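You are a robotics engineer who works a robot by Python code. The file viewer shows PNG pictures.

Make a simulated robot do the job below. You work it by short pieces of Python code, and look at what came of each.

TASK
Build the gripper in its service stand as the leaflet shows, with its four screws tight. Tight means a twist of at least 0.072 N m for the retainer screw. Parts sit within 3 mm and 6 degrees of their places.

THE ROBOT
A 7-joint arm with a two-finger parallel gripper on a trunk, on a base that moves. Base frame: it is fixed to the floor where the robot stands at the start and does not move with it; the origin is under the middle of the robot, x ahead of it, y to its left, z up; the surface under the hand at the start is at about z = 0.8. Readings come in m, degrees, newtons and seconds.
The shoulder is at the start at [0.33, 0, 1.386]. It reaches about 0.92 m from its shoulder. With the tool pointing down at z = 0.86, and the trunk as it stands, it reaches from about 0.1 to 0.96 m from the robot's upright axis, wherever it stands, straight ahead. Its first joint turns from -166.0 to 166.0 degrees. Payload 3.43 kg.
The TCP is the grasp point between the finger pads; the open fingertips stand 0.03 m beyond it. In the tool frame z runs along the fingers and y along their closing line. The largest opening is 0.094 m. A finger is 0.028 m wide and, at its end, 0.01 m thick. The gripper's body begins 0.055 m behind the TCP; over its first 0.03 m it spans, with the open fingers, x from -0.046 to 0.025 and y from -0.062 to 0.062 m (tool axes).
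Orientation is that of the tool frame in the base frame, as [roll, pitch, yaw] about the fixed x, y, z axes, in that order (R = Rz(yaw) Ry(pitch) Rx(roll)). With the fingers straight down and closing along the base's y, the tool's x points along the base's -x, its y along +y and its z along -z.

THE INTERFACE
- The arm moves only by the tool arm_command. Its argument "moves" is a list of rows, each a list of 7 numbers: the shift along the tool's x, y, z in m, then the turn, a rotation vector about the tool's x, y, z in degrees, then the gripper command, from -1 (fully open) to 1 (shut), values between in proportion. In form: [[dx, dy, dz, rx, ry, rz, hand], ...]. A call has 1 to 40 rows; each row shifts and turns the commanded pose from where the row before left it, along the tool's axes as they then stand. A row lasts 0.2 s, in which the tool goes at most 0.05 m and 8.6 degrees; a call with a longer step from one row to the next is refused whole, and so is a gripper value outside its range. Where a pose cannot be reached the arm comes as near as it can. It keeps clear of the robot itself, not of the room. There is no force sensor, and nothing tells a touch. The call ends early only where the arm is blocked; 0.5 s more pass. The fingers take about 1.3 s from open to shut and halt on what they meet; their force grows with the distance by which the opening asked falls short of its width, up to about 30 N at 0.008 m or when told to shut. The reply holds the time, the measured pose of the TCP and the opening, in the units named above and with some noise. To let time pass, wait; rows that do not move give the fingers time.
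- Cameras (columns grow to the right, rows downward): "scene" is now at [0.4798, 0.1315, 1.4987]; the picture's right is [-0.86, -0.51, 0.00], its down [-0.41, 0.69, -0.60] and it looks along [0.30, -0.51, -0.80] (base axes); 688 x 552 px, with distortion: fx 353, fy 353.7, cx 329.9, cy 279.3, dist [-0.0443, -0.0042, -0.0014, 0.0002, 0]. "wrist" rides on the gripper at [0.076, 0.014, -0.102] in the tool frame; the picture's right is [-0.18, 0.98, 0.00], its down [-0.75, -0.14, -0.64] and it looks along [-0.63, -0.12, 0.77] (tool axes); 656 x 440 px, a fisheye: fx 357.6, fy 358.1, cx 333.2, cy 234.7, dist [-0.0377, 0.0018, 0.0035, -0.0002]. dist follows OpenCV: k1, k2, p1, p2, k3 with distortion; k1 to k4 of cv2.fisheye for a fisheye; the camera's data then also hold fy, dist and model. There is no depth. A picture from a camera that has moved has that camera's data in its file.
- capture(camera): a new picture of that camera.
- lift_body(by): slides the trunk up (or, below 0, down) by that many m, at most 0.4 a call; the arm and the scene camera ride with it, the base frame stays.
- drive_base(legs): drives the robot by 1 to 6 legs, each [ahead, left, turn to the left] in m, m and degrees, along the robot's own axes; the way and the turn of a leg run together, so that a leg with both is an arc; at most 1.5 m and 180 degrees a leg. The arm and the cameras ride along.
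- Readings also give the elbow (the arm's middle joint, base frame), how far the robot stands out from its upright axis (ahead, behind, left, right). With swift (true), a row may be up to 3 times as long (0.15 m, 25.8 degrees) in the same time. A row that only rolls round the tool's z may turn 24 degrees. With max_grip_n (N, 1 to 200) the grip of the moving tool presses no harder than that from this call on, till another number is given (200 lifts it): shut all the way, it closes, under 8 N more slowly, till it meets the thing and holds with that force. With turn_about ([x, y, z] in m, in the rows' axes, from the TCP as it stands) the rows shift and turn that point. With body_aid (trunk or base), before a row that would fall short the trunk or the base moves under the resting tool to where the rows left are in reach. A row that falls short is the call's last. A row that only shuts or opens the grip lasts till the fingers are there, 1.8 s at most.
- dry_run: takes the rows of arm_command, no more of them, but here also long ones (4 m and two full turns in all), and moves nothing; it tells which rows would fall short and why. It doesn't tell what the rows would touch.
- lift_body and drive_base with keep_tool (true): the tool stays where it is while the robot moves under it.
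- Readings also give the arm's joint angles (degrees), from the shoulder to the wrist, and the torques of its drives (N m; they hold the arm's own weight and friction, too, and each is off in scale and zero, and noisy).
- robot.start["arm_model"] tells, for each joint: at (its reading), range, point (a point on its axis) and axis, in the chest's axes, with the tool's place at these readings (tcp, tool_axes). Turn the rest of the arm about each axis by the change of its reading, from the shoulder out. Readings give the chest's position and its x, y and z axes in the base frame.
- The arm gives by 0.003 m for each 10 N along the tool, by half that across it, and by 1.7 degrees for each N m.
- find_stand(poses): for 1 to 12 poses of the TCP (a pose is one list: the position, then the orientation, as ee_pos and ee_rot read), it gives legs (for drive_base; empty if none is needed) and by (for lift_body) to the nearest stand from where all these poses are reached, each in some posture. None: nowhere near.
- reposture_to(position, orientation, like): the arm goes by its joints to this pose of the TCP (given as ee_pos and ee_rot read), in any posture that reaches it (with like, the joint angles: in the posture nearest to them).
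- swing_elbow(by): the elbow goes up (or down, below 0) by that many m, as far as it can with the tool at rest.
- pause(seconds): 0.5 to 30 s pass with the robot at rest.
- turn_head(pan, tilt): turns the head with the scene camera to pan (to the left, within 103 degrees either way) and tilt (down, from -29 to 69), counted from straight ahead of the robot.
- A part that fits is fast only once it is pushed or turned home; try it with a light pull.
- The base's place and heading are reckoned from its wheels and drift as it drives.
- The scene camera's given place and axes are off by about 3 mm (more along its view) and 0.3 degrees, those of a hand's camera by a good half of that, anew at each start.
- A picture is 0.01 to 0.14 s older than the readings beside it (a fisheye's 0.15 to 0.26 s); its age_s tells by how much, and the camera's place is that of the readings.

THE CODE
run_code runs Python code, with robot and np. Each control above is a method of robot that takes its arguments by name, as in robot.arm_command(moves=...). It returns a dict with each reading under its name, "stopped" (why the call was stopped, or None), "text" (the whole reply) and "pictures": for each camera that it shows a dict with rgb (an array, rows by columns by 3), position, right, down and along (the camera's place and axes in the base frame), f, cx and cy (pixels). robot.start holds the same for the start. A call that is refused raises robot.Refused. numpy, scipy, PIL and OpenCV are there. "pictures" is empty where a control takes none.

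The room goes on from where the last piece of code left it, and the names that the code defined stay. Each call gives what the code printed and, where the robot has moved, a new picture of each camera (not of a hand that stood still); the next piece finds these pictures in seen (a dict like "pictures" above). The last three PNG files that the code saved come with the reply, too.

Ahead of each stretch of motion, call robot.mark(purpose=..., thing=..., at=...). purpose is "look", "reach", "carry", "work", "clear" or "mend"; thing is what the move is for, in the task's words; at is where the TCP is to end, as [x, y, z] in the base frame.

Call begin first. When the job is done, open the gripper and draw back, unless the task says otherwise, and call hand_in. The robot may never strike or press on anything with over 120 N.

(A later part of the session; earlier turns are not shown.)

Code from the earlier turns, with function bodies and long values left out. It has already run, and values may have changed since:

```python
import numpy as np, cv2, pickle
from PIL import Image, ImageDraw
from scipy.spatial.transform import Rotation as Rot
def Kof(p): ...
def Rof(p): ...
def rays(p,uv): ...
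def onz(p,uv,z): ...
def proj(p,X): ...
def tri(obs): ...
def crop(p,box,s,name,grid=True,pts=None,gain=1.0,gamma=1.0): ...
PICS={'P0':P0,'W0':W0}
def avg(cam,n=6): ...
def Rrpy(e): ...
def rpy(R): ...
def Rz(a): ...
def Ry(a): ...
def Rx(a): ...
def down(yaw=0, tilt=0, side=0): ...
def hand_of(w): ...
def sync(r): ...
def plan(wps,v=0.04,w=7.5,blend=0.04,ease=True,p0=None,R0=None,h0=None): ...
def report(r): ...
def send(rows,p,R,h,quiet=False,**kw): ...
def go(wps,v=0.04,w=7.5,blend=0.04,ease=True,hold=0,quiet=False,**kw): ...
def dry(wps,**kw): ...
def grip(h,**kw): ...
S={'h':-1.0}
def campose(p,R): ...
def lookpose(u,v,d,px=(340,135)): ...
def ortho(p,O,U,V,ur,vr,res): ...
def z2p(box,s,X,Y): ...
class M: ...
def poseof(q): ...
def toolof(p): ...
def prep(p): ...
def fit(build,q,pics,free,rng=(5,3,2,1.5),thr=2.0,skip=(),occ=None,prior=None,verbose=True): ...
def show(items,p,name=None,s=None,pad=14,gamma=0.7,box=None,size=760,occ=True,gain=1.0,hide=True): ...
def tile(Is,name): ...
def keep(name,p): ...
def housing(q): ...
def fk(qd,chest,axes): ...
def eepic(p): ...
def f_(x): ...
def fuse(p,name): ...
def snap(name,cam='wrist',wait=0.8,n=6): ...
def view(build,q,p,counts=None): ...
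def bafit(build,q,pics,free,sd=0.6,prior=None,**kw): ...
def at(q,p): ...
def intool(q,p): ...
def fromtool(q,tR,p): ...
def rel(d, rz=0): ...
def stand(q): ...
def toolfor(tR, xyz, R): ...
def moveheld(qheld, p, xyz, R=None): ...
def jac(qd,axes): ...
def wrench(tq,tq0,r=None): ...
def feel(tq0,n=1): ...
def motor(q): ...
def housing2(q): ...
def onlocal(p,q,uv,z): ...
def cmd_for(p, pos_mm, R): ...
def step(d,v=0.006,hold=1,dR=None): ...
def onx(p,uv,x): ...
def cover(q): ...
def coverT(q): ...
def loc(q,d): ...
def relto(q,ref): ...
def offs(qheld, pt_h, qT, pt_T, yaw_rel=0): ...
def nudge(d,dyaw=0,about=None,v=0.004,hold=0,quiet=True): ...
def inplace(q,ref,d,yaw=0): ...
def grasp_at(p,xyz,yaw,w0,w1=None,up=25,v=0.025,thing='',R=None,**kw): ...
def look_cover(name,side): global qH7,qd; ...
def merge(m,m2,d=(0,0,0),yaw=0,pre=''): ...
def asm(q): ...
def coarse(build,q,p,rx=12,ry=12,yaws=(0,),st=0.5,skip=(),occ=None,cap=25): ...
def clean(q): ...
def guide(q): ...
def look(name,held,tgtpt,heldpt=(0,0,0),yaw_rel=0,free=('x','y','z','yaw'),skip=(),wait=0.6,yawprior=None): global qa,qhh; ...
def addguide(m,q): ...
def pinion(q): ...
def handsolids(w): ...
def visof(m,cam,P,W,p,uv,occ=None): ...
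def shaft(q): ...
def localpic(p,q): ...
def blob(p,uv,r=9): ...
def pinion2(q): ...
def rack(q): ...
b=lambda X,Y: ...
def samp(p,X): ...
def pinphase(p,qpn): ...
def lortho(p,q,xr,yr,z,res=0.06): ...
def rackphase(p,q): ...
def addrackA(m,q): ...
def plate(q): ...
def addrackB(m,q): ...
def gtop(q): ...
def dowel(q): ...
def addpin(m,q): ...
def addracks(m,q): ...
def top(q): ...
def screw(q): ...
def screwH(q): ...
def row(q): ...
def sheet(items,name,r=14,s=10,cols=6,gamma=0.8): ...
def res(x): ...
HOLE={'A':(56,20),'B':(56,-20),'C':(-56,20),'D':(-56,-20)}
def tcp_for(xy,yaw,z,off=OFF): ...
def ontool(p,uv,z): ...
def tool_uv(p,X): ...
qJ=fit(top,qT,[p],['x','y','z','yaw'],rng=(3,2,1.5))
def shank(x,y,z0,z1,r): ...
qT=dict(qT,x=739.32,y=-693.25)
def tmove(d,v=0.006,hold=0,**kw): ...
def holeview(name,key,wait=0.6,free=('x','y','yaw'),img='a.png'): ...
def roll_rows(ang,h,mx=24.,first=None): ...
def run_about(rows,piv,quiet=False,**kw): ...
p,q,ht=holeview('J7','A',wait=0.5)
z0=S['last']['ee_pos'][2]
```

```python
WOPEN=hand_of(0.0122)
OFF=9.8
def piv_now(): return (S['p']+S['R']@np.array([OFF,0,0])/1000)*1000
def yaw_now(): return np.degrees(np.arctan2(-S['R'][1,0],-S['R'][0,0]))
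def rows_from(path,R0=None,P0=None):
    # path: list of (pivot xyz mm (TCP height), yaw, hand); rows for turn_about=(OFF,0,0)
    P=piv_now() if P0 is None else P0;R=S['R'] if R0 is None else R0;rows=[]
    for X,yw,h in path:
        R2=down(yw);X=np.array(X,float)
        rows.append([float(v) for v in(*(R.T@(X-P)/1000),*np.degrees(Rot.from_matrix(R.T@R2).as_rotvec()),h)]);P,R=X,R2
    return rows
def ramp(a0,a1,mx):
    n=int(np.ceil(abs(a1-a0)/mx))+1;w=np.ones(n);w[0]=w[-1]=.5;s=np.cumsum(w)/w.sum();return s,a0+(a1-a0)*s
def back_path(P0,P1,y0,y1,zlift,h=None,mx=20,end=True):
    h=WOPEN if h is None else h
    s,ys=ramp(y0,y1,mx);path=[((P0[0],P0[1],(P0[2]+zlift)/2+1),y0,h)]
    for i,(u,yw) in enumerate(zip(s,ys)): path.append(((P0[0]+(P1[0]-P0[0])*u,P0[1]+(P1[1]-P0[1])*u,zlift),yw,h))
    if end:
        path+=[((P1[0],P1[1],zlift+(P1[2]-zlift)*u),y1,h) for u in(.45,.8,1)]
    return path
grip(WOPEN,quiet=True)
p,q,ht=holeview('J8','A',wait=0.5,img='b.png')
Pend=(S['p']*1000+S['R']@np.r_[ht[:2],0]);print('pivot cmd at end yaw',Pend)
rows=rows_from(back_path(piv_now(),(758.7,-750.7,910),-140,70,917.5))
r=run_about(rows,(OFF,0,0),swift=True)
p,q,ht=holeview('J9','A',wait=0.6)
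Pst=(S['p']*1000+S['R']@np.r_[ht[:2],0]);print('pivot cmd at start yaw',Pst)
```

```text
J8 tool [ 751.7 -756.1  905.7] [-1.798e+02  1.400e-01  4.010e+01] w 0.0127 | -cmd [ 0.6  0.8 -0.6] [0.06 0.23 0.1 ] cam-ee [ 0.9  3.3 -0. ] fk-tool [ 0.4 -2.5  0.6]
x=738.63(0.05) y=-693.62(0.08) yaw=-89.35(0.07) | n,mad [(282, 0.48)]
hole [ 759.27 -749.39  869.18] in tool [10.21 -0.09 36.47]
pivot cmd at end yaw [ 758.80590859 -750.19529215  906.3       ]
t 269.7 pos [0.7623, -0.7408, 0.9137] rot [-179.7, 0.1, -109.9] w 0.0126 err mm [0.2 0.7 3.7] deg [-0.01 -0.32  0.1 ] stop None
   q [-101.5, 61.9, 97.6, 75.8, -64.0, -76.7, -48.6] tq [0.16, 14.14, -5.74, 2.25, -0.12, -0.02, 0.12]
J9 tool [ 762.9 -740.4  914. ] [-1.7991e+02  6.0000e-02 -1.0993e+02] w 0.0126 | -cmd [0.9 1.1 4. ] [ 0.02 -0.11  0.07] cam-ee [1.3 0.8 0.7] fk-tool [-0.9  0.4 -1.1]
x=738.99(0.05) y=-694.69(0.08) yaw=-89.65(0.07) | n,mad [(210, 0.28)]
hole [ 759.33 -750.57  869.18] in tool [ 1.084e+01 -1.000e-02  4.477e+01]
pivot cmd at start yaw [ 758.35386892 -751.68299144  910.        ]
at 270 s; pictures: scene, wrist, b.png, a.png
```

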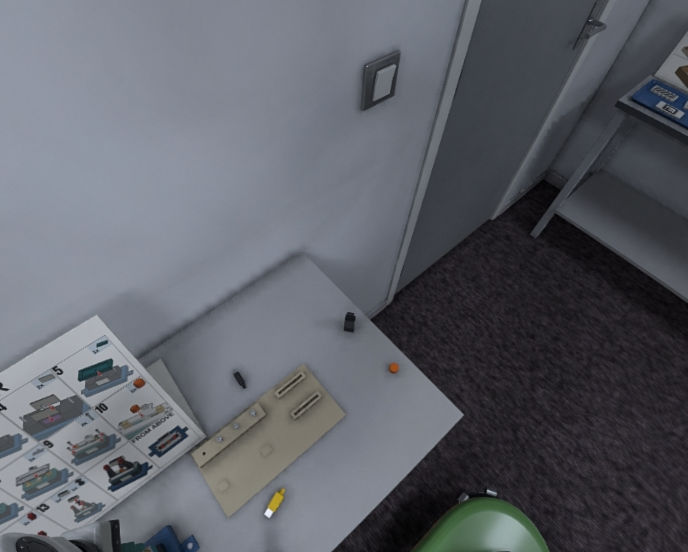

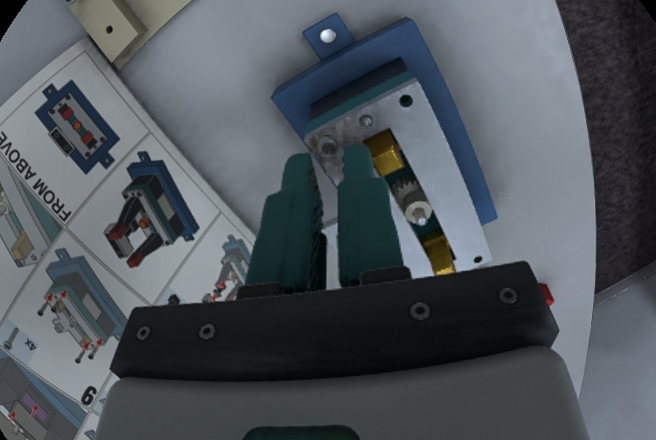

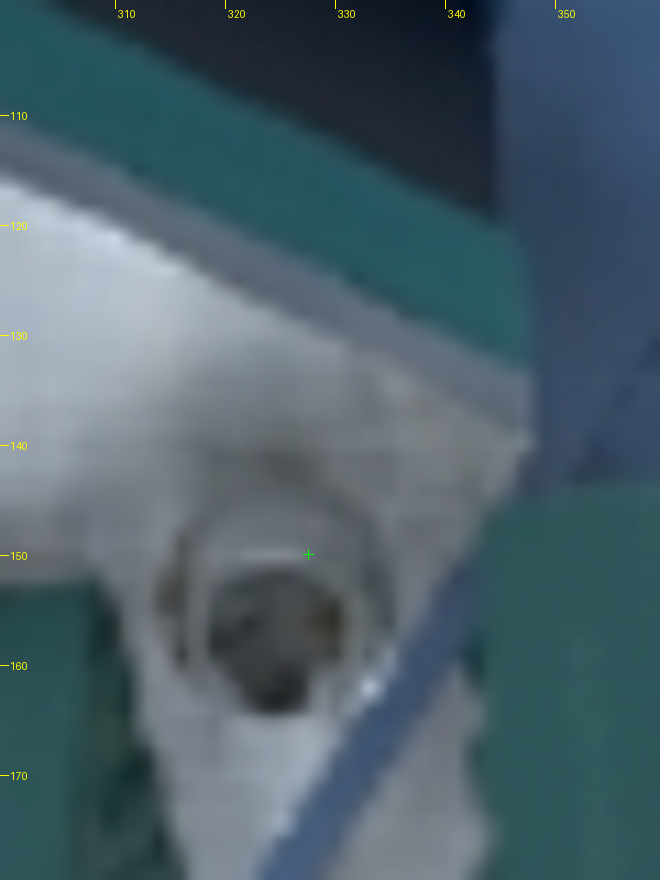

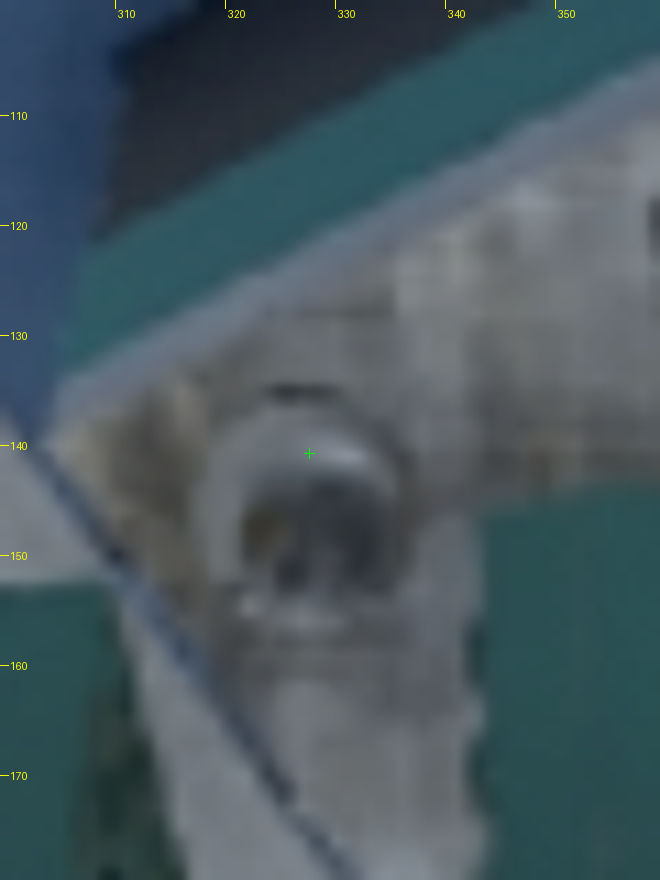

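```python
p=PICS['J9'];t,R=toolof(p)
def postpts(sg,c,z):
    return [(sg*c+a,b,z) for a in(-5.8,5.8) for b in(-5.8,5.8)]
Pw=np.array([loc(q,X) for X in postpts(1,39.5,20.7)+postpts(1,39.5,6)])
print(((Pw-t*1000)@R).round(1))
w=6.3
Ft=[(14,s*(w+d),z) for s in(-1,1) for d in(0,10,12) for z in(30,20)]
I1=crop(p,(270,115,420,200),8,None,gamma=0.7,pts=np.vstack([proj(p,Pw/1000),tool_uv(p,Ft)]));I1.save('a.png')
p8=PICS['J8'];q8=coarse(top,qT,p8,4,4);q8=fit(top,q8,[p8],['x','y','yaw'],rng=(2,1.5));t8,R8=toolof(p8)
print('hole in tool J8',((loc(q8,(56,20,6))-t8*1000)@R8).round(2))
Pw8=np.array([loc(q8,X) for X in postpts(1,39.5,20.7)+postpts(1,39.5,6)]);print(((Pw8-t8*1000)@R8).round(1))
crop(p8,(230,125,380,210),8,'b.png',gamma=0.7,pts=np.vstack([proj(p8,Pw8/1000),tool_uv(p8,Ft)]))
pj=PICS['J3'];Pw3=np.array([loc(qJ,X) for X in postpts(1,39.5,20.7)+postpts(1,39.5,6)])
crop(pj,(330,95,430,165),11,'c.png',gamma=0.7,pts=proj(pj,Pw3/1000))
```

```text
[[-1.1 31.9 30. ]
 [-5.2 21.  30.1]
 [ 9.7 27.9 30. ]
 [ 5.7 17.  30. ]
 [-1.1 31.9 44.7]
 [-5.2 21.  44.8]
 [ 9.7 27.9 44.7]
 [ 5.7 17.  44.7]]
coarse 3.79 {'x': 738.8, 'y': -693.2, 'yaw': -89.3}
x=738.64(0.05) y=-693.61(0.08) yaw=-89.35(0.07) | n,mad [(281, 0.48)]
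hole in tool J8 [10.21 -0.09 36.47]
[[  4.4 -33.8  21.9]
 [ 13.4 -26.4  21.9]
 [ -2.9 -24.8  21.9]
 [  6.  -17.4  21.8]
 [  4.5 -33.7  36.6]
 [ 13.4 -26.3  36.6]
 [ -2.9 -24.7  36.6]
 [  6.  -17.4  36.5]]
at 270 s; pictures: a.png, b.png, c.png
```

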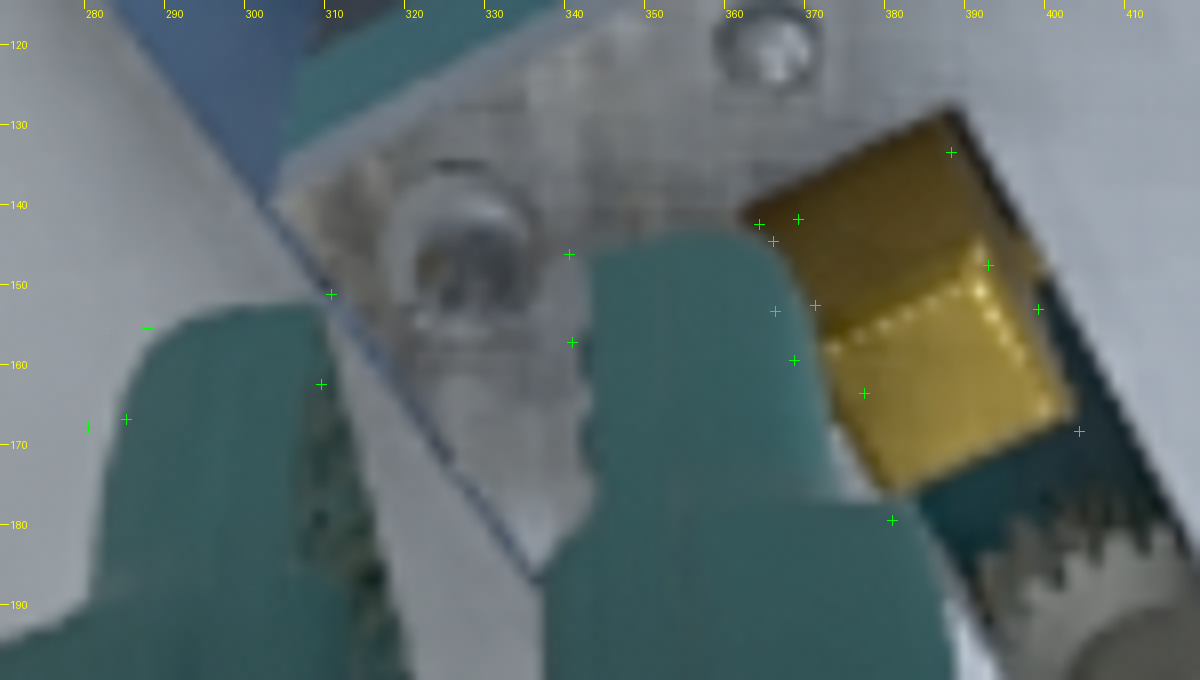

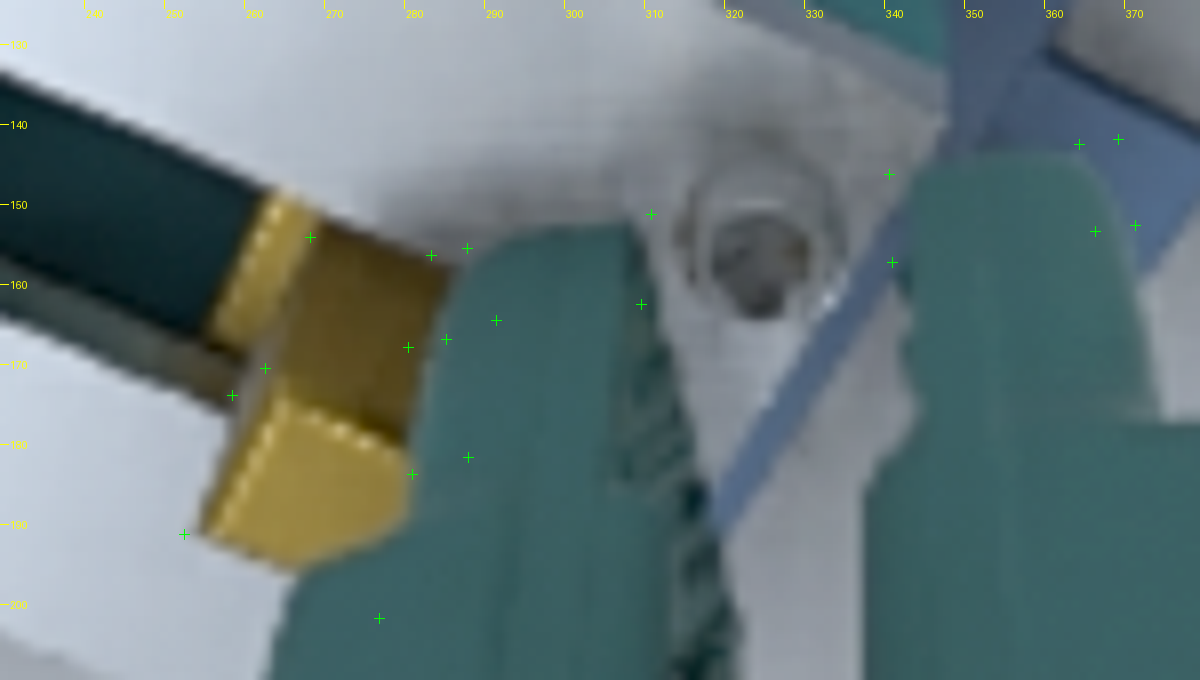

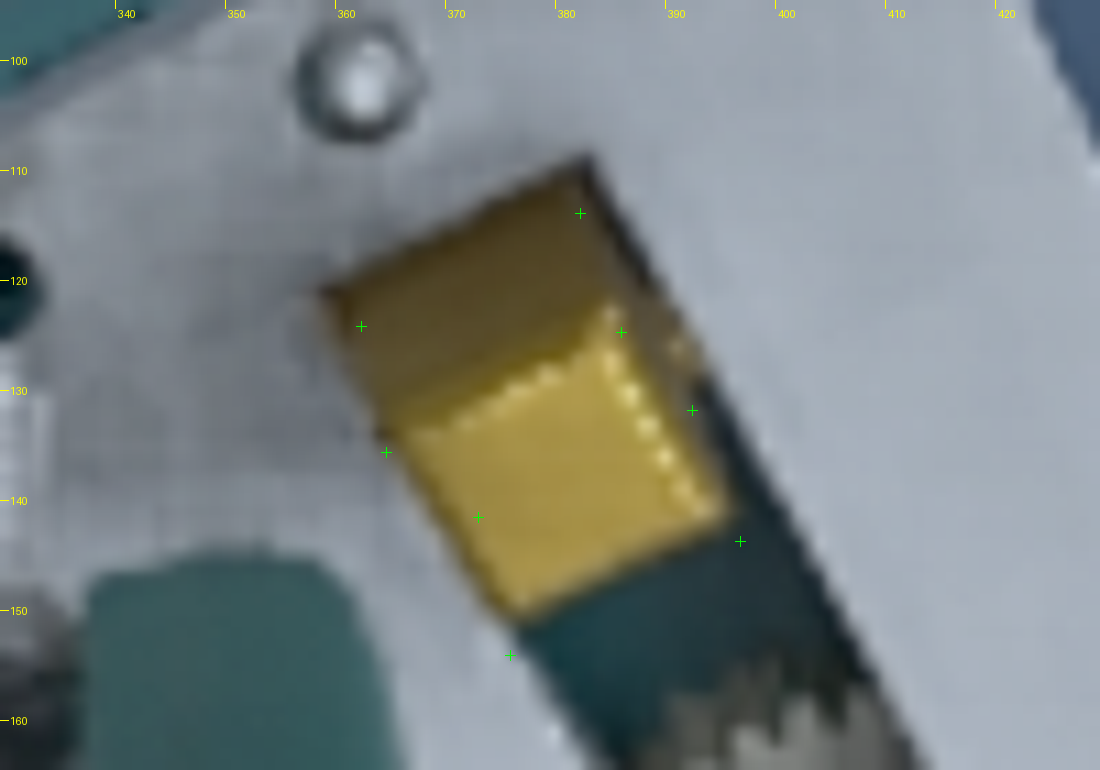

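```python
def posts(q):
    m=M()
    for sg,k in((-1,'a'),(1,'b')):
        c=sg*q['p'+k];y=q['y'+k];s=q['ps'];h=q['ph'];ch=q['ch']
        m.rect(c-s+ch,c+s-ch,y-s+ch,y+s-ch,h,tag='t')
        for a in(-1,1):
            for b in(-1,1): m.seg((c+a*s,y+b*s,7),(c+a*s,y+b*s,h-ch),tag='v')
        m.solid(c-s,c+s,y-s,y+s,0,h-ch);m.solid(c-s+ch,c+s-ch,y-s+ch,y+s-ch,0,h)
    return m
def topP(q): return merge(top(dict(q,pa=q['pa'],pb=q['pb'])),posts(q),pre='P')
ps=[PICS[k] for k in('I9','J3','J4','J7')]
qq=dict(clean(qT),pa=39,pb=41,ya=0,yb=0,ps=5.9,ph=20.7,ch=0.6)
for pp in ps:
    a=fit(top,qT,[pp],['x','y','yaw'],rng=(4,3,2,1.5),verbose=False)
    for ax in'xy': qq[pp['name']+'_'+ax]=a[ax]-qT[ax]
qP=fit(posts,qq,ps,['pa','pb','ya','yb','ps','ph'],rng=(3,2,1.5))
tile([show((posts,qP),pp,size=600) for pp in (ps[0],ps[1],ps[3])],'a.png')
```

```text
pa=40.01(0.12) pb=40.62(0.09) ya=0.89(0.07) yb=0.06(0.07) ps=6.00(0.04) ph=21.85(0.16) | n,mad [(81, 0.42), (76, 0.52), (83, 0.37), (58, 0.28)]
at 270 s; pictures: a.png
```

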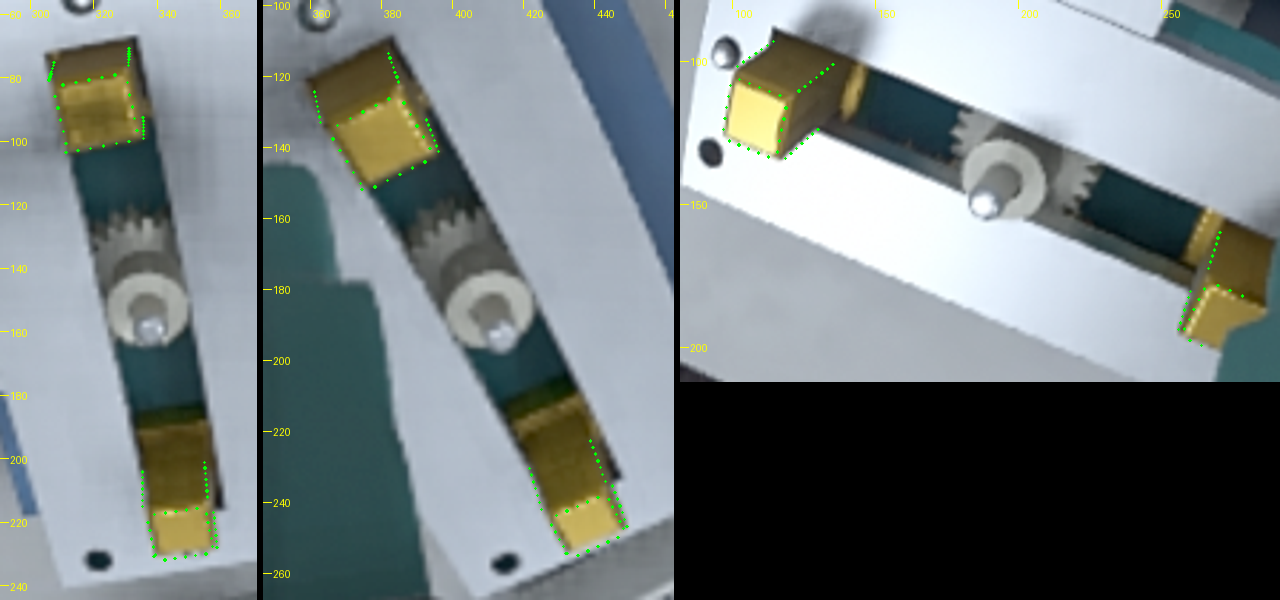

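```python
qT.update(pa=40.0,pb=40.6);PY={-1:0.7,1:0.0}
def rectpts(x0,x1,y0,y1,st=.4):
    xs=np.arange(x0,x1+1e-6,st);ys=np.arange(y0,y1+1e-6,st)
    return np.vstack([np.c_[xs,0*xs+y0],np.c_[xs,0*xs+y1],np.c_[0*ys+x0,ys],np.c_[0*ys+x1,ys]])
def clear(key,yaw,off,w,th=12.3):
    hx,hy=HOLE[key];sg=int(np.sign(hx));c=sg*(qT['pb'] if sg>0 else qT['pa'])
    P=rectpts(c-6,c+6,PY[sg]-6,PY[sg]+6)-[hx,hy]
    Rl=(Rz(qT['yaw']).T@down(yaw))[:2,:2];T=P@Rl+[off,0]
    dx=abs(T[:,0])-14;dy=abs(T[:,1])-(w/2+th)
    d=np.where((dx>0)|(dy>0),np.hypot(np.maximum(dx,0),np.maximum(dy,0)),np.maximum(dx,dy))
    return d.min()
for key in'ABCD':
    for off in(10.5,-10.5):
        for w,mg in((13,1.5),(13,1.0)):
            ok=[y for y in range(-160,216,2) if clear(key,y,off,w)>mg]
            segs=np.split(ok,np.where(np.diff(ok)>2)[0]+1);print(key,off,w,mg,[(int(s[0]),int(s[-1])) for s in segs if len(s)])
print([ (y,round(clear('A',y,10.5,13),1),round(clear('A',y,10.5,7.5),1)) for y in range(-150,90,10)])
```

```text
A 10.5 13 1.5 [(-102, 30)]
A 10.5 13 1.0 [(-104, 32)]
A -10.5 13 1.5 [(-160, -150), (78, 210)]
A -10.5 13 1.0 [(-160, -148), (76, 212)]
B 10.5 13 1.5 [(-160, -76), (152, 214)]
B 10.5 13 1.0 [(-160, -74), (150, 214)]
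B -10.5 13 1.5 [(-28, 104)]
B -10.5 13 1.0 [(-30, 106)]
C 10.5 13 1.5 [(-26, 106)]
C 10.5 13 1.0 [(-28, 108)]
C -10.5 13 1.5 [(-160, -74), (154, 214)]
C -10.5 13 1.0 [(-160, -72), (152, 214)]
D 10.5 13 1.5 [(-160, -148), (76, 212)]
D 10.5 13 1.0 [(-160, -146), (74, 214)]
D -10.5 13 1.5 [(-104, 32)]
D -10.5 13 1.0 [(-106, 34)]
[(-150, np.float64(-3.7), np.float64(-1.0)), (-140, np.float64(-2.7), np.float64(0.1)), (-130, np.float64(-2.1), np.float64(0.7)), (-120, np.float64(-2.0), np.float64(0.8)), (-110, np.float64(-0.4), np.float64(0.5)), (-100, np.float64(2.5), np.float64(3.0)), (-90, np.float64(5.7), np.float64(5.7)), (-80, np.float64(8.0), np.float64(8.0)), (-70, np.float64(10.0), np.float64(10.0)), (-60, np.float64(11.6), np.float64(11.6)), (-50, np.float64(12.6), np.float64(12.6)), (-40, np.float64(13.2), np.float64(13.2)), (-30, np.float64(13.3), np.float64(13.3)), (-20, np.float64(12.9), np.float64(12.9)), (-10, np.float64(12.0), np.float64(12.0)), (0, np.float64(10.6), np.float64(10.6)), (10, np.float64(7.5), np.float64(8.0)), (20, np.float64(4.5), np.float64(5.4)), (30, np.float64(1.7), np.float64(3.1)), (40, np.float64(-0.4), np.float64(1.1)), (50, np.float64(-1.8), np.float64(0.7)), (60, np.float64(-2.0), np.float64(0.8)), (70, np.float64(-2.4), np.float64(0.4)), (80, np.float64(-3.3), np.float64(-0.5))]
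at 270 s; pictures: none, as the robot has not moved
```

```python
OFF=10.5;WOPEN=hand_of(0.0128)
def tcp_for(xy,yaw,z,off=None):
    off=OFF if off is None else off
    R=down(yaw);return np.array([xy[0]-R[0,0]*off,xy[1]-R[1,0]*off,z])/1000,R
PV=np.array([758.7,-750.7])
robot.mark(purpose='mend',thing='first retainer screw',at=tcp_for(PV,30,903.7)[0].tolist())
go([(tcp_for(PV,68,917)[0],down(68),WOPEN),tcp_for(PV,48,918),tcp_for(PV,30,914),tcp_for(PV,30,903.7)],v=0.006,w=8,blend=0.003)
p,q,ht=holeview('J10','A',wait=0.6)
print('pivot cmd',(S['p']*1000+S['R']@np.r_[ht[:2],0]),S['last']['joint torques'])
```

```text
t 272.5 pos [0.7686, -0.7445, 0.9018] rot [-179.8, -0.1, -150.0] w 0.0127 err mm [ 0.8  1.  -1.9] deg [-0.22 -0.01  0.  ] stop None
   q [-99.5, 63.9, 101.3, 74.1, -67.1, -73.2, -9.8] tq [0.13, 18.35, -9.24, 4.11, -0.9, -0.02, 0.06]
J10 tool [ 769.  -744.4  902.3] [-1.7984e+02 -9.0000e-02 -1.5004e+02] w 0.0127 | -cmd [ 1.2  1.  -1.4] [-0.19  0.   -0.04] cam-ee [0.7 0.2 0.6] fk-tool [-2.7 -0.2  1.7]
x=739.03(0.05) y=-695.16(0.06) yaw=-89.54(0.08) | n,mad [(287, 0.3)]
hole [ 759.47 -751.    869.18] in tool [11.45 -0.87 33.15]
pivot cmd [ 758.30889505 -751.93073361  903.7       ] [-0.13, 18.99, -9.12, 3.82, -0.91, -0.08, 0.05]
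at 273 s; pictures: scene, wrist, a.png
```

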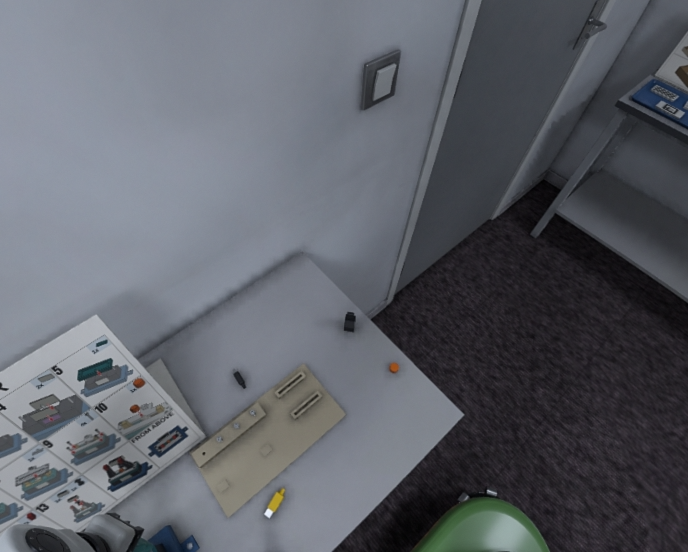

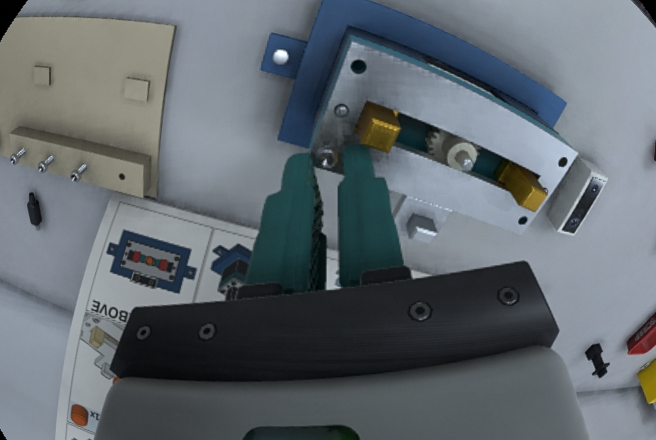

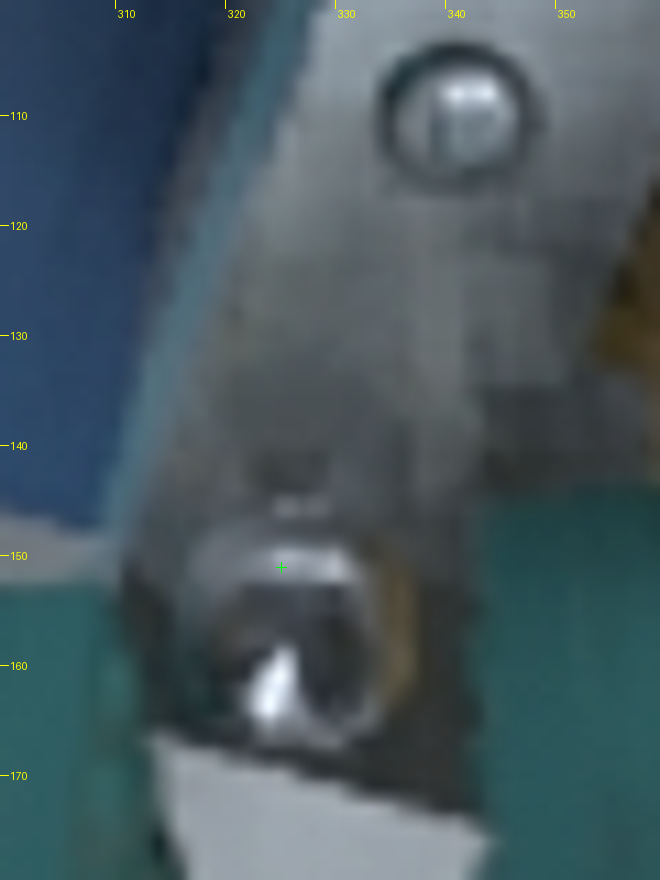

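```python
PITCH=0.8
def piv_now(off=None):
    off=OFF if off is None else off
    return (S['p']+S['R']@np.array([off,0,0])/1000)*1000
def arc(P0,P1,y0,y1,h,mx):
    s,ys=ramp(y0,y1,mx);P0=np.array(P0,float);P1=np.array(P1,float)
    return [(P0+(P1-P0)*u,yw,h) for u,yw in zip(s,ys)]
LOG=[]
def cycle(Ps,Pe,ys,ye,z,off=None,first=False,mxw=12.5,hshut=1.0,adv=None,**kw):
    off=OFF if off is None else off
    P=piv_now(off);y=yaw_now();y=y+360*round((ye-y)/360) if not first else ys
    A=np.r_[Ps,z];adv=PITCH*(ys-ye)/360 if adv is None else adv;B=np.r_[Pe,z-adv];path=[]
    if not first: path+=[(P,y,WOPEN)]+arc(P,A,y,ys,WOPEN,19)
    elif np.linalg.norm(P-A)>0.05: path+=[(A,ys,S['h'])]
    if S['h']<hshut or not first: path+=[(A,ys,hshut)]
    path+=arc(A,B,ys,ye,hshut,mxw)
    rows=rows_from(path,P0=P)
    for r_ in rows:
        if max(abs(v) for v in r_[:3])<1e-7 and max(abs(v) for v in r_[3:6])<1e-5: r_[:6]=[0]*6
    r=run_about(rows,(off,0,0),quiet=True,swift=True,**kw)
    e=(np.array(r['ee_pos'])-S['p'])*1000
    print('t',r['time'],'z',round(r['ee_pos'][2]*1000,1),'e',e.round(1),'w',r['width'],'q7',r['joint angles'][6],'tq',r['joint torques'],r['stopped']);LOG.append(r)
    return r
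robot.mark(purpose='work',thing='first retainer screw',at=tcp_for(PV,-102,902)[0].tolist())
Ps=np.array([758.4,-751.6]);Pe=np.array([758.6,-751.0]);z=904.0
r=cycle(Ps,Pe,30,-102,z,first=True);p,q,ht=holeview('K1','A',wait=0.5,img='a.png');print(S['last']['joint torques'])
if r['width']>0.006:
    z-=0.3
    r=cycle(Ps,Pe,30,-102,z);p,q,ht=holeview('K2','A',wait=0.5,img='b.png');print(S['last']['joint torques'])
if r['width']>0.006:
    z-=0.3
    r=cycle(Ps,Pe,30,-102,z);p,q,ht=holeview('K3','A',wait=0.5,img='c.png');print(S['last']['joint torques'])
tile([Image.open(f) for f in('a.png','b.png','c.png')],'a.png')
```

```text
t 276.7 z 902.8 e [ 0.3  1.  -0.9] w 0.0074 q7 115.6 tq [0.89, 17.52, -7.88, 3.62, -1.49, -0.48, 0.11] None
K1 tool [ 756.1 -758.9  903.8] [-1.7995e+02 -1.0000e-01  7.7750e+01] w 0.0074 | -cmd [-0.3  2.4  0.1] [ 0.1   0.03 -0.25] cam-ee [-1.3  2.6  1.7] fk-tool [-1.  -1.2  0.7]
x=737.93(0.04) y=-693.16(0.08) yaw=-89.54(0.08) | n,mad [(163, 0.25)]
hole [ 758.38 -749.    869.18] in tool [10.11  0.19 34.61]
[0.39, 17.12, -7.81, 3.39, -1.42, -0.43, 0.11]
t 282.8 z 902.6 e [ 1.2  1.9 -0.8] w 0.0074 q7 115.5 tq [1.11, 17.23, -7.94, 5.03, -2.09, -0.81, 0.12] None
K2 tool [ 757.2 -758.3  903.6] [-179.85   -0.32   77.97] w 0.0074 | -cmd [0.7 3.  0.2] [ 0.34  0.08 -0.03] cam-ee [-0.9  2.2  1.8] fk-tool [-0.7 -1.7 -0.6]
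x=738.73(0.04) y=-693.12(0.07) yaw=-89.48(0.07) | n,mad [(169, 0.23)]
hole [ 759.23 -748.93  869.18] in tool [ 9.38  0.17 34.47]
[0.94, 17.16, -8.19, 4.91, -2.06, -0.79, 0.11]
t 288.7 z 903.0 e [ 1.2  1.7 -0.1] w 0.0074 q7 115.3 tq [0.85, 17.33, -7.77, 5.32, -2.18, -0.83, 0.07] None
K3 tool [ 756.6 -758.5  903.3] [179.84  -0.52  78.06] w 0.0074 | -cmd [0.2 2.8 0.2] [ 0.47 -0.26  0.06] cam-ee [-1.9  2.2  0.4] fk-tool [ 0.1 -1.2  0.4]
x=738.37(0.05) y=-693.29(0.08) yaw=-89.47(0.08) | n,mad [(167, 0.27)]
hole [ 758.89 -749.1   869.18] in tool [ 9.37  0.15 34.19]
[0.72, 16.9, -8.1, 5.1, -2.14, -0.86, 0.09]
at 289 s; pictures: scene, wrist, b.png, c.png, a.png
```

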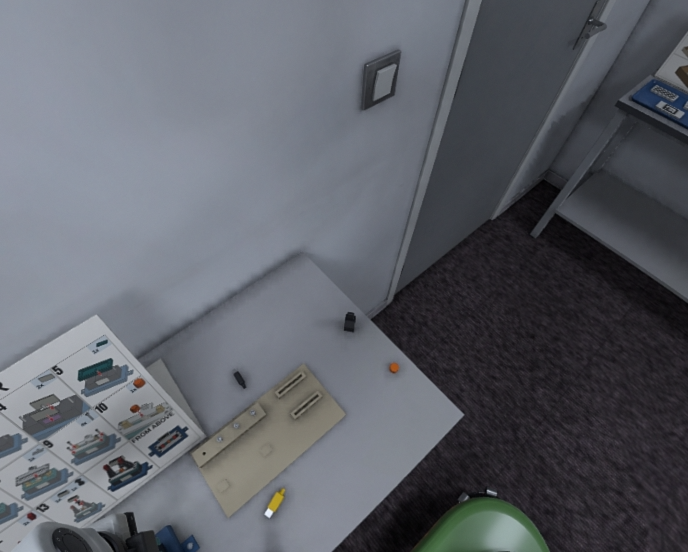

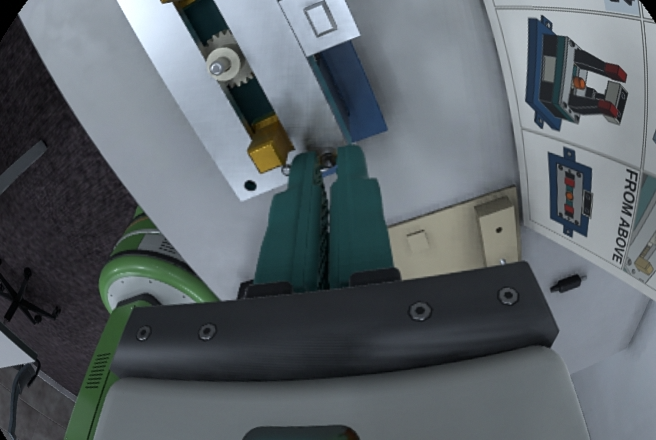

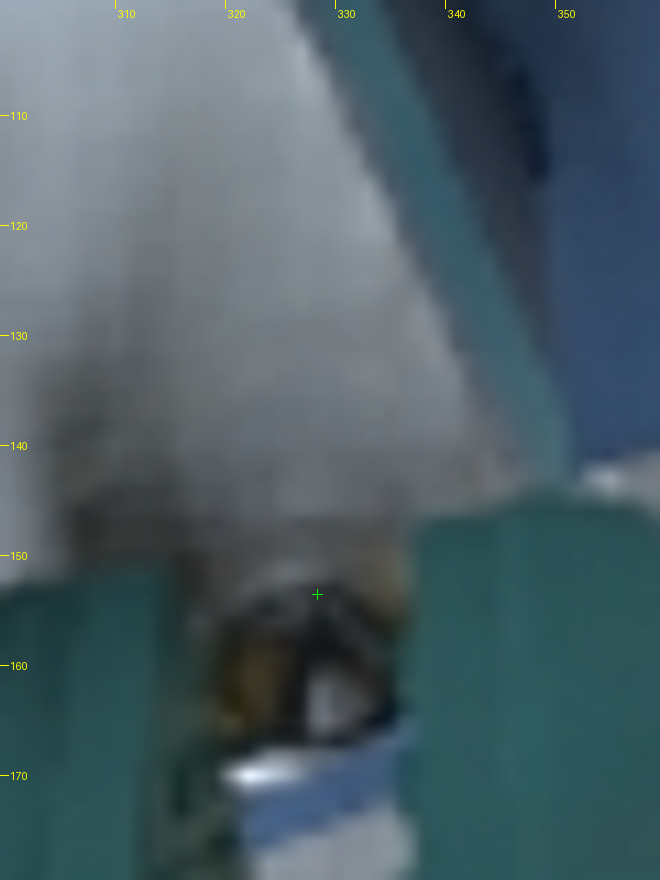

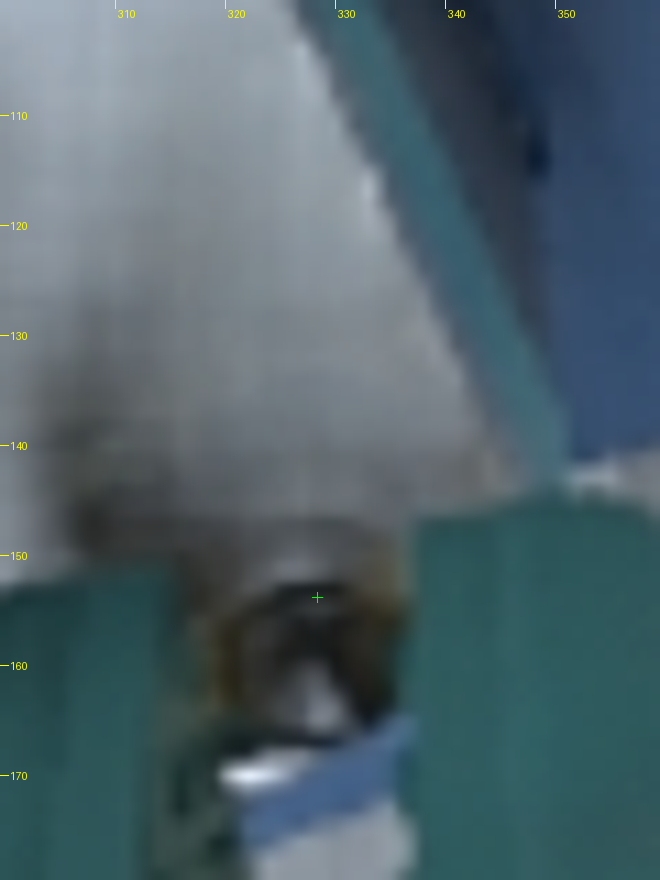

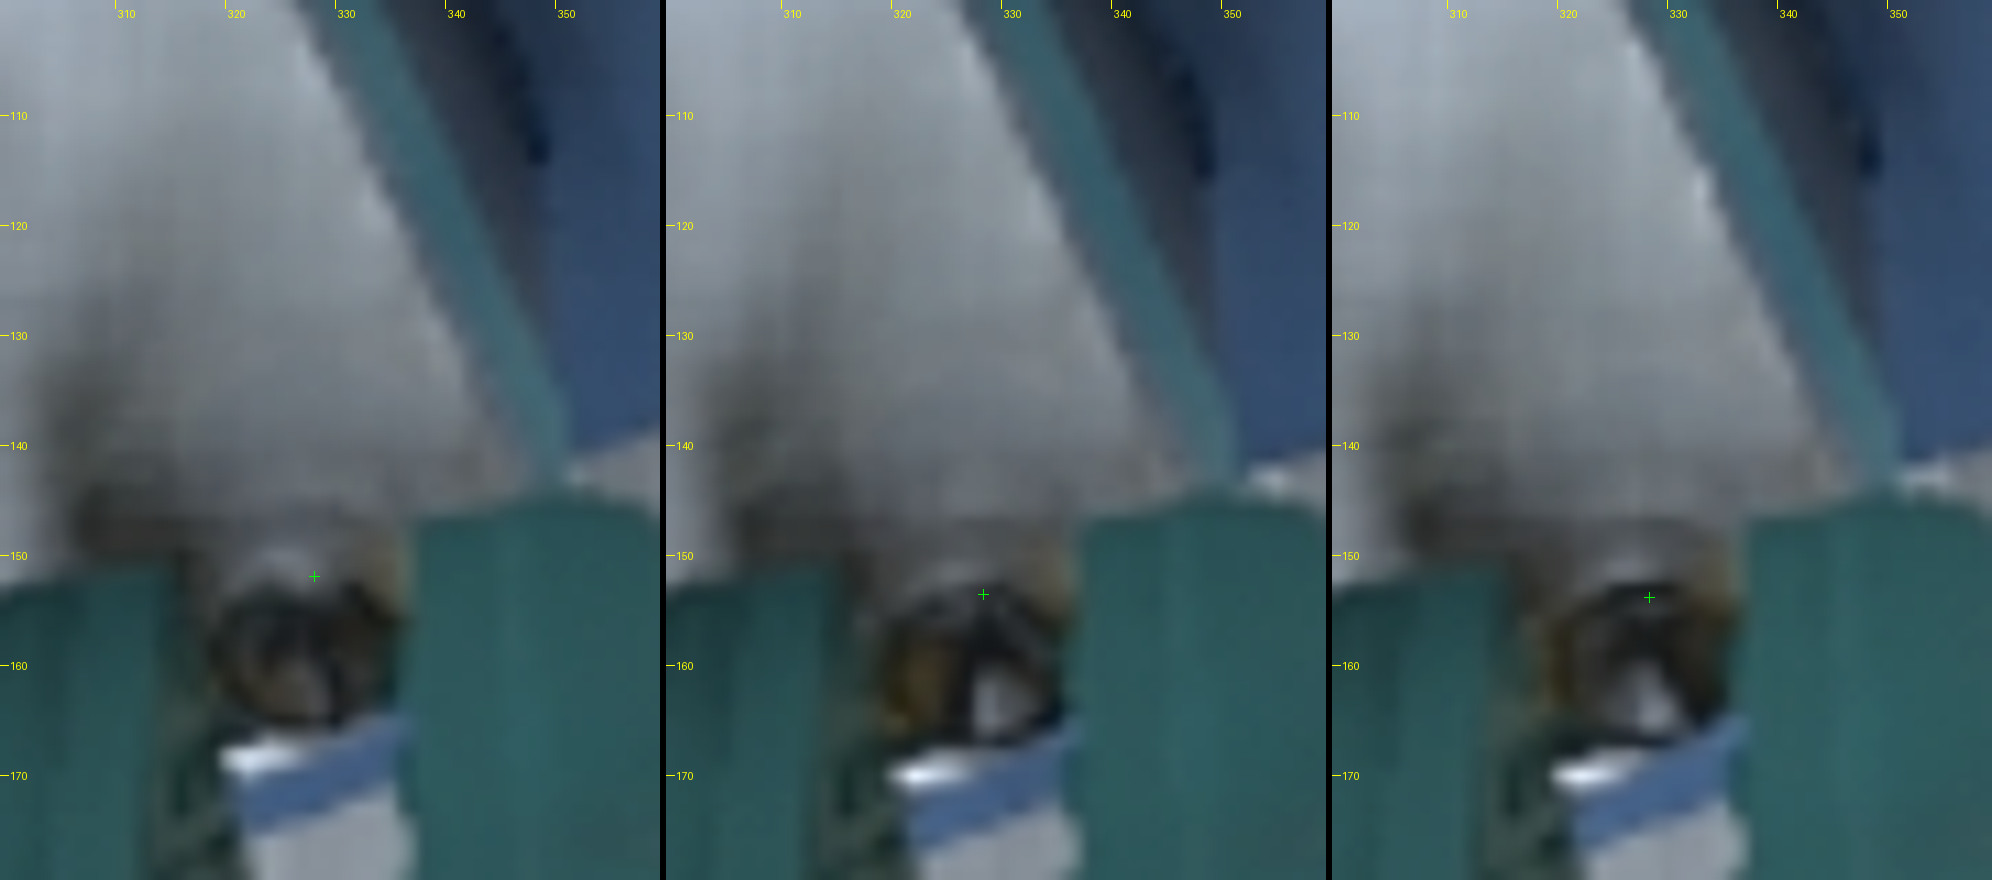

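```python
Ps=np.array([758.6,-751.0]);Pe=np.array([759.0,-750.0]);z-=0.3
def mini(p,ht): return crop(p,(312,138,344,174),10,None,gamma=0.7,gain=1.1,pts=[tool_uv(p,ht)])
def quick(name,key,wait=0.5):
    p=snap_q(name,wait);q=coarse_q(top,qT,p);q=fit(top,q,[p],['x','y','yaw'],rng=(2,1.5),verbose=False);t,R=toolof(p)
    ht=R.T@(loc(q,(*HOLE[key],6))-t*1000);print('   ',name,'hole in tool',ht.round(2),'tq',S['last']['joint torques']);return p,q,ht
import io,contextlib
def snap_q(name,wait):
    with contextlib.redirect_stdout(io.StringIO()): return snap(name,wait=wait)
def coarse_q(b,q,p):
    with contextlib.redirect_stdout(io.StringIO()): return coarse(b,q,p,3,3)
Is=[]
for i in range(5):
    z-=0.3
    r=cycle(Ps,Pe,30,-102,z);p,q,ht=quick('K%d'%(4+i),'A');Is.append(mini(p,ht))
    if r['stopped'] or r['width']<0.006 or (r['joint torques'][6]+S['last']['joint torques'][6])/2>0.16: break
tile(Is,'a.png');print(z)
```

```text
t 294.6 z 903.2 e [0.4 0.2 0.7] w 0.0073 q7 115.5 tq [0.85, 17.83, -8.75, 4.69, -1.98, -0.45, 0.06] None
    K4 hole in tool [ 8.96  0.15 34.15] tq [0.82, 17.72, -8.5, 4.6, -1.85, -0.48, 0.11]
t 300.9 z 903.6 e [0.2 0.1 1.4] w 0.0074 q7 115.6 tq [0.78, 17.51, -8.83, 3.61, -1.53, -0.55, 0.15] None
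    K5 hole in tool [ 9.12  0.17 34.53] tq [0.46, 18.03, -8.64, 3.6, -1.49, -0.43, 0.07]
t 307.0 z 902.9 e [ 0.4 -0.1  1. ] w 0.0073 q7 115.9 tq [0.8, 18.59, -8.91, 4.19, -1.43, -0.25, 0.06] None
    K6 hole in tool [ 9.55  0.19 33.69] tq [0.6, 18.32, -9.03, 3.81, -1.5, -0.3, 0.09]
t 313.0 z 902.9 e [-1.2 -0.5  1.3] w 0.0074 q7 115.7 tq [-0.48, 19.31, -10.13, 2.86, -0.79, -0.01, 0.08] None
    K7 hole in tool [10.8   0.05 34.13] tq [0.3, 19.56, -10.03, 2.29, -0.93, 0.12, 0.06]
t 319.1 z 901.5 e [0.7 0.9 0.2] w 0.0073 q7 115.7 tq [-0.01, 20.27, -9.94, 2.31, -0.68, -0.04, 0.04] None
    K8 hole in tool [1.044e+01 2.000e-02 3.299e+01] tq [-0.16, 20.46, -10.28, 2.37, -0.86, 0.09, 0.05]
901.6000000000004
at 320 s; pictures: scene, wrist, a.png
```

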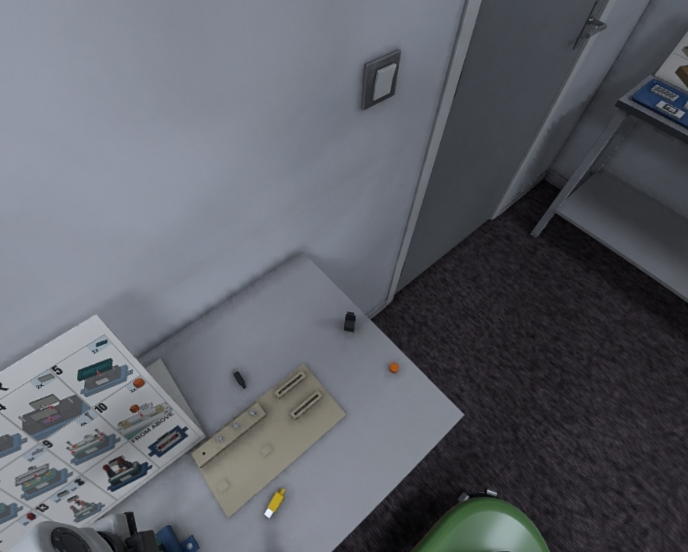

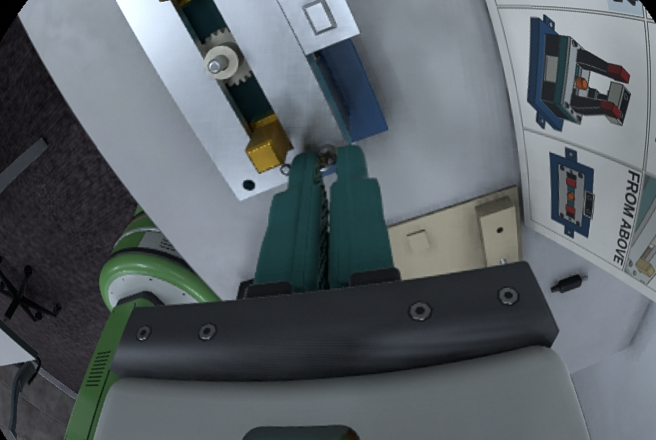

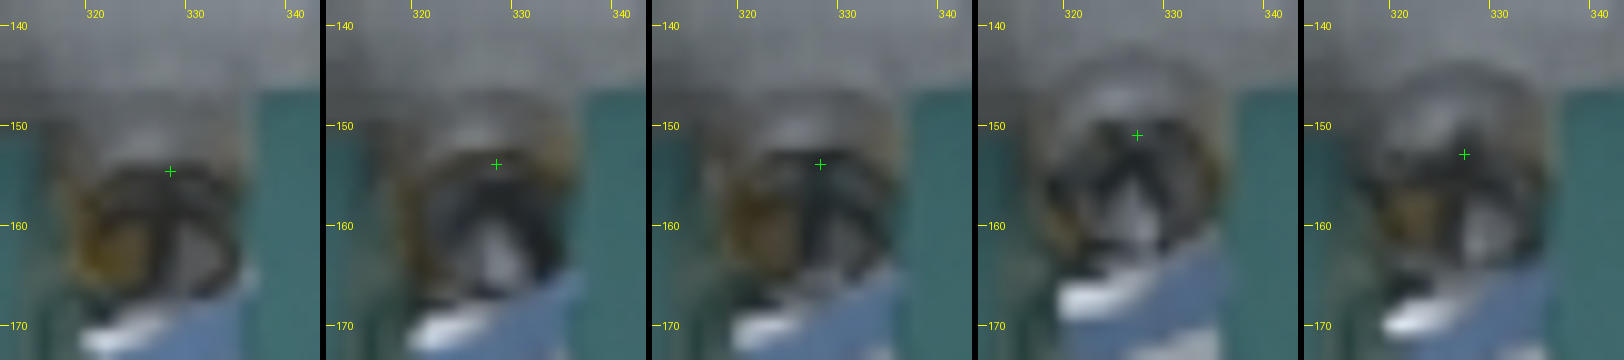

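```python
Is=[];z=900.9
for i in range(4):
    z=max(z-0.25,900.2)
    r=cycle(Ps,Pe,30,-102,z);p,q,ht=quick('K%d'%(9+i),'A');Is.append(mini(p,ht))
    if r['stopped'] or r['width']<0.006 or (r['joint torques'][6]+S['last']['joint torques'][6])/2>0.16: break
tile(Is,'a.png');print(z)
```

```text
t 325.2 z 901.8 e [0.2 1.3 1.4] w 0.0074 q7 116.2 tq [0.2, 19.46, -9.34, 1.61, -0.68, 0.04, 0.05] None
    K9 hole in tool [ 9.96 -0.09 33.42] tq [-0.29, 19.02, -9.52, 1.5, -0.6, 0.2, 0.03]
t 331.4 z 903.9 e [-1.2 -0.3  3.8] w 0.0 q7 116.0 tq [-0.86, 18.54, -7.08, 2.08, -0.47, -0.38, 0.12] None
    K10 hole in tool [ 9.94  0.33 34.6 ] tq [-0.77, 18.26, -7.21, 1.72, -0.55, -0.43, 0.1]
900.4
at 332 s; pictures: scene, wrist, a.png
```

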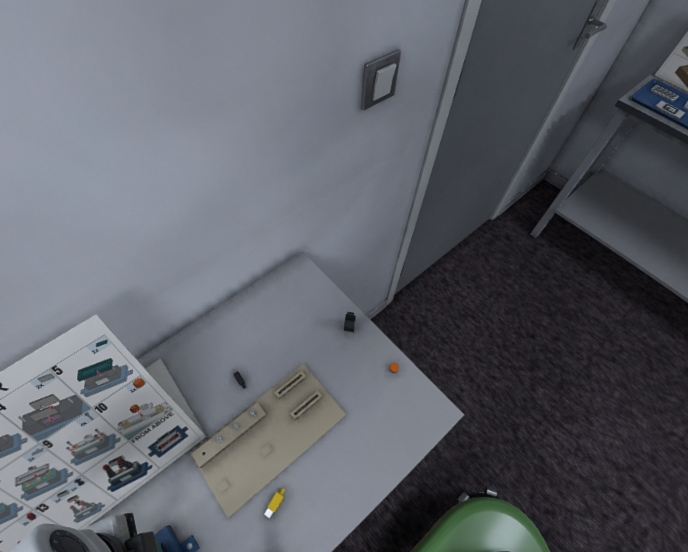

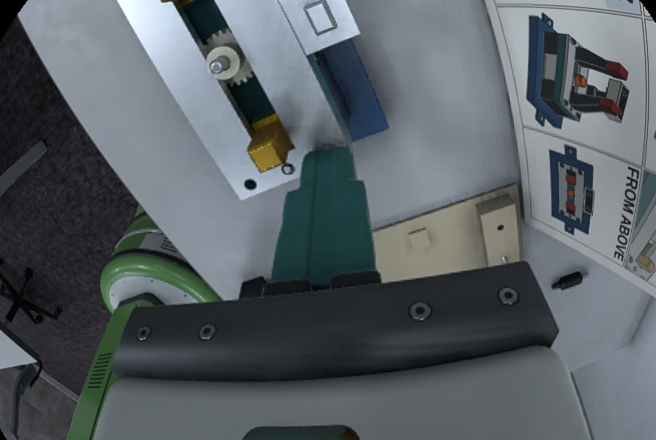

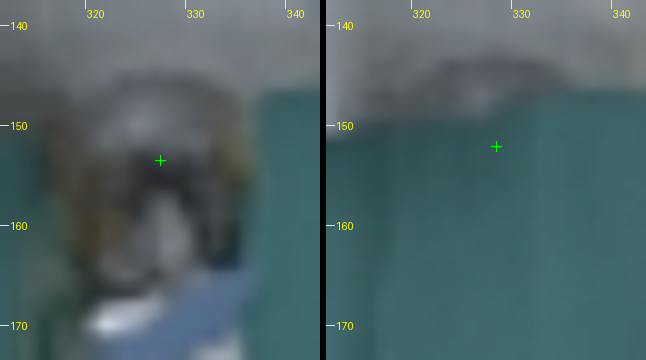

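```python
robot.mark(purpose='mend',thing='first retainer screw',at=tcp_for(Ps,30,899.3)[0].tolist())
P=piv_now();P1=P+[0,0,3.5]
path=[(P1,-102,1.0),(P1,-102,WOPEN)]+arc(P1,np.r_[Ps,899.6],-102,30,WOPEN,19)
rows=rows_from(path);rows[1][:6]=[0]*6
r=run_about(rows,(OFF,0,0),swift=True)
p,q,ht=holeview('K11','A',wait=0.6,free=('x','y','z','yaw'));print(S['last']['joint torques'])
print('pivot cmd',(S['p']*1000+S['R']@np.r_[ht[:2],0]))
```

```text
t 334.8 pos [0.7667, -0.7434, 0.9027] rot [-179.9, -0.1, -149.9] w 0.013 err mm [-1.   2.3  3.1] deg [-0.14  0.04  0.1 ] stop None
   q [-99.0, 65.5, 103.6, 74.2, -68.9, -71.4, -11.1] tq [-0.5, 18.28, -8.51, 3.76, -0.84, -0.07, 0.12]
K11 tool [ 767.7 -743.9  903. ] [-1.7998e+02 -5.0000e-02 -1.4982e+02] w 0.013 | -cmd [-0.   1.8  3.4] [-0.05  0.04  0.18] cam-ee [ 2.4 -0.7 -0.3] fk-tool [-1.8 -2.2 -1.2]
x=738.22(0.05) y=-693.67(0.06) z=863.96(0.12) yaw=-89.93(0.07) | n,mad [(290, 0.23)]
hole [ 758.29 -749.64  869.96] in tool [10.95 -0.21 33.08]
[0.3, 19.22, -9.19, 3.29, -0.96, -0.04, 0.13]
pivot cmd [ 758.3128657  -751.40548535  899.6       ]
at 335 s; pictures: scene, wrist, a.png
```

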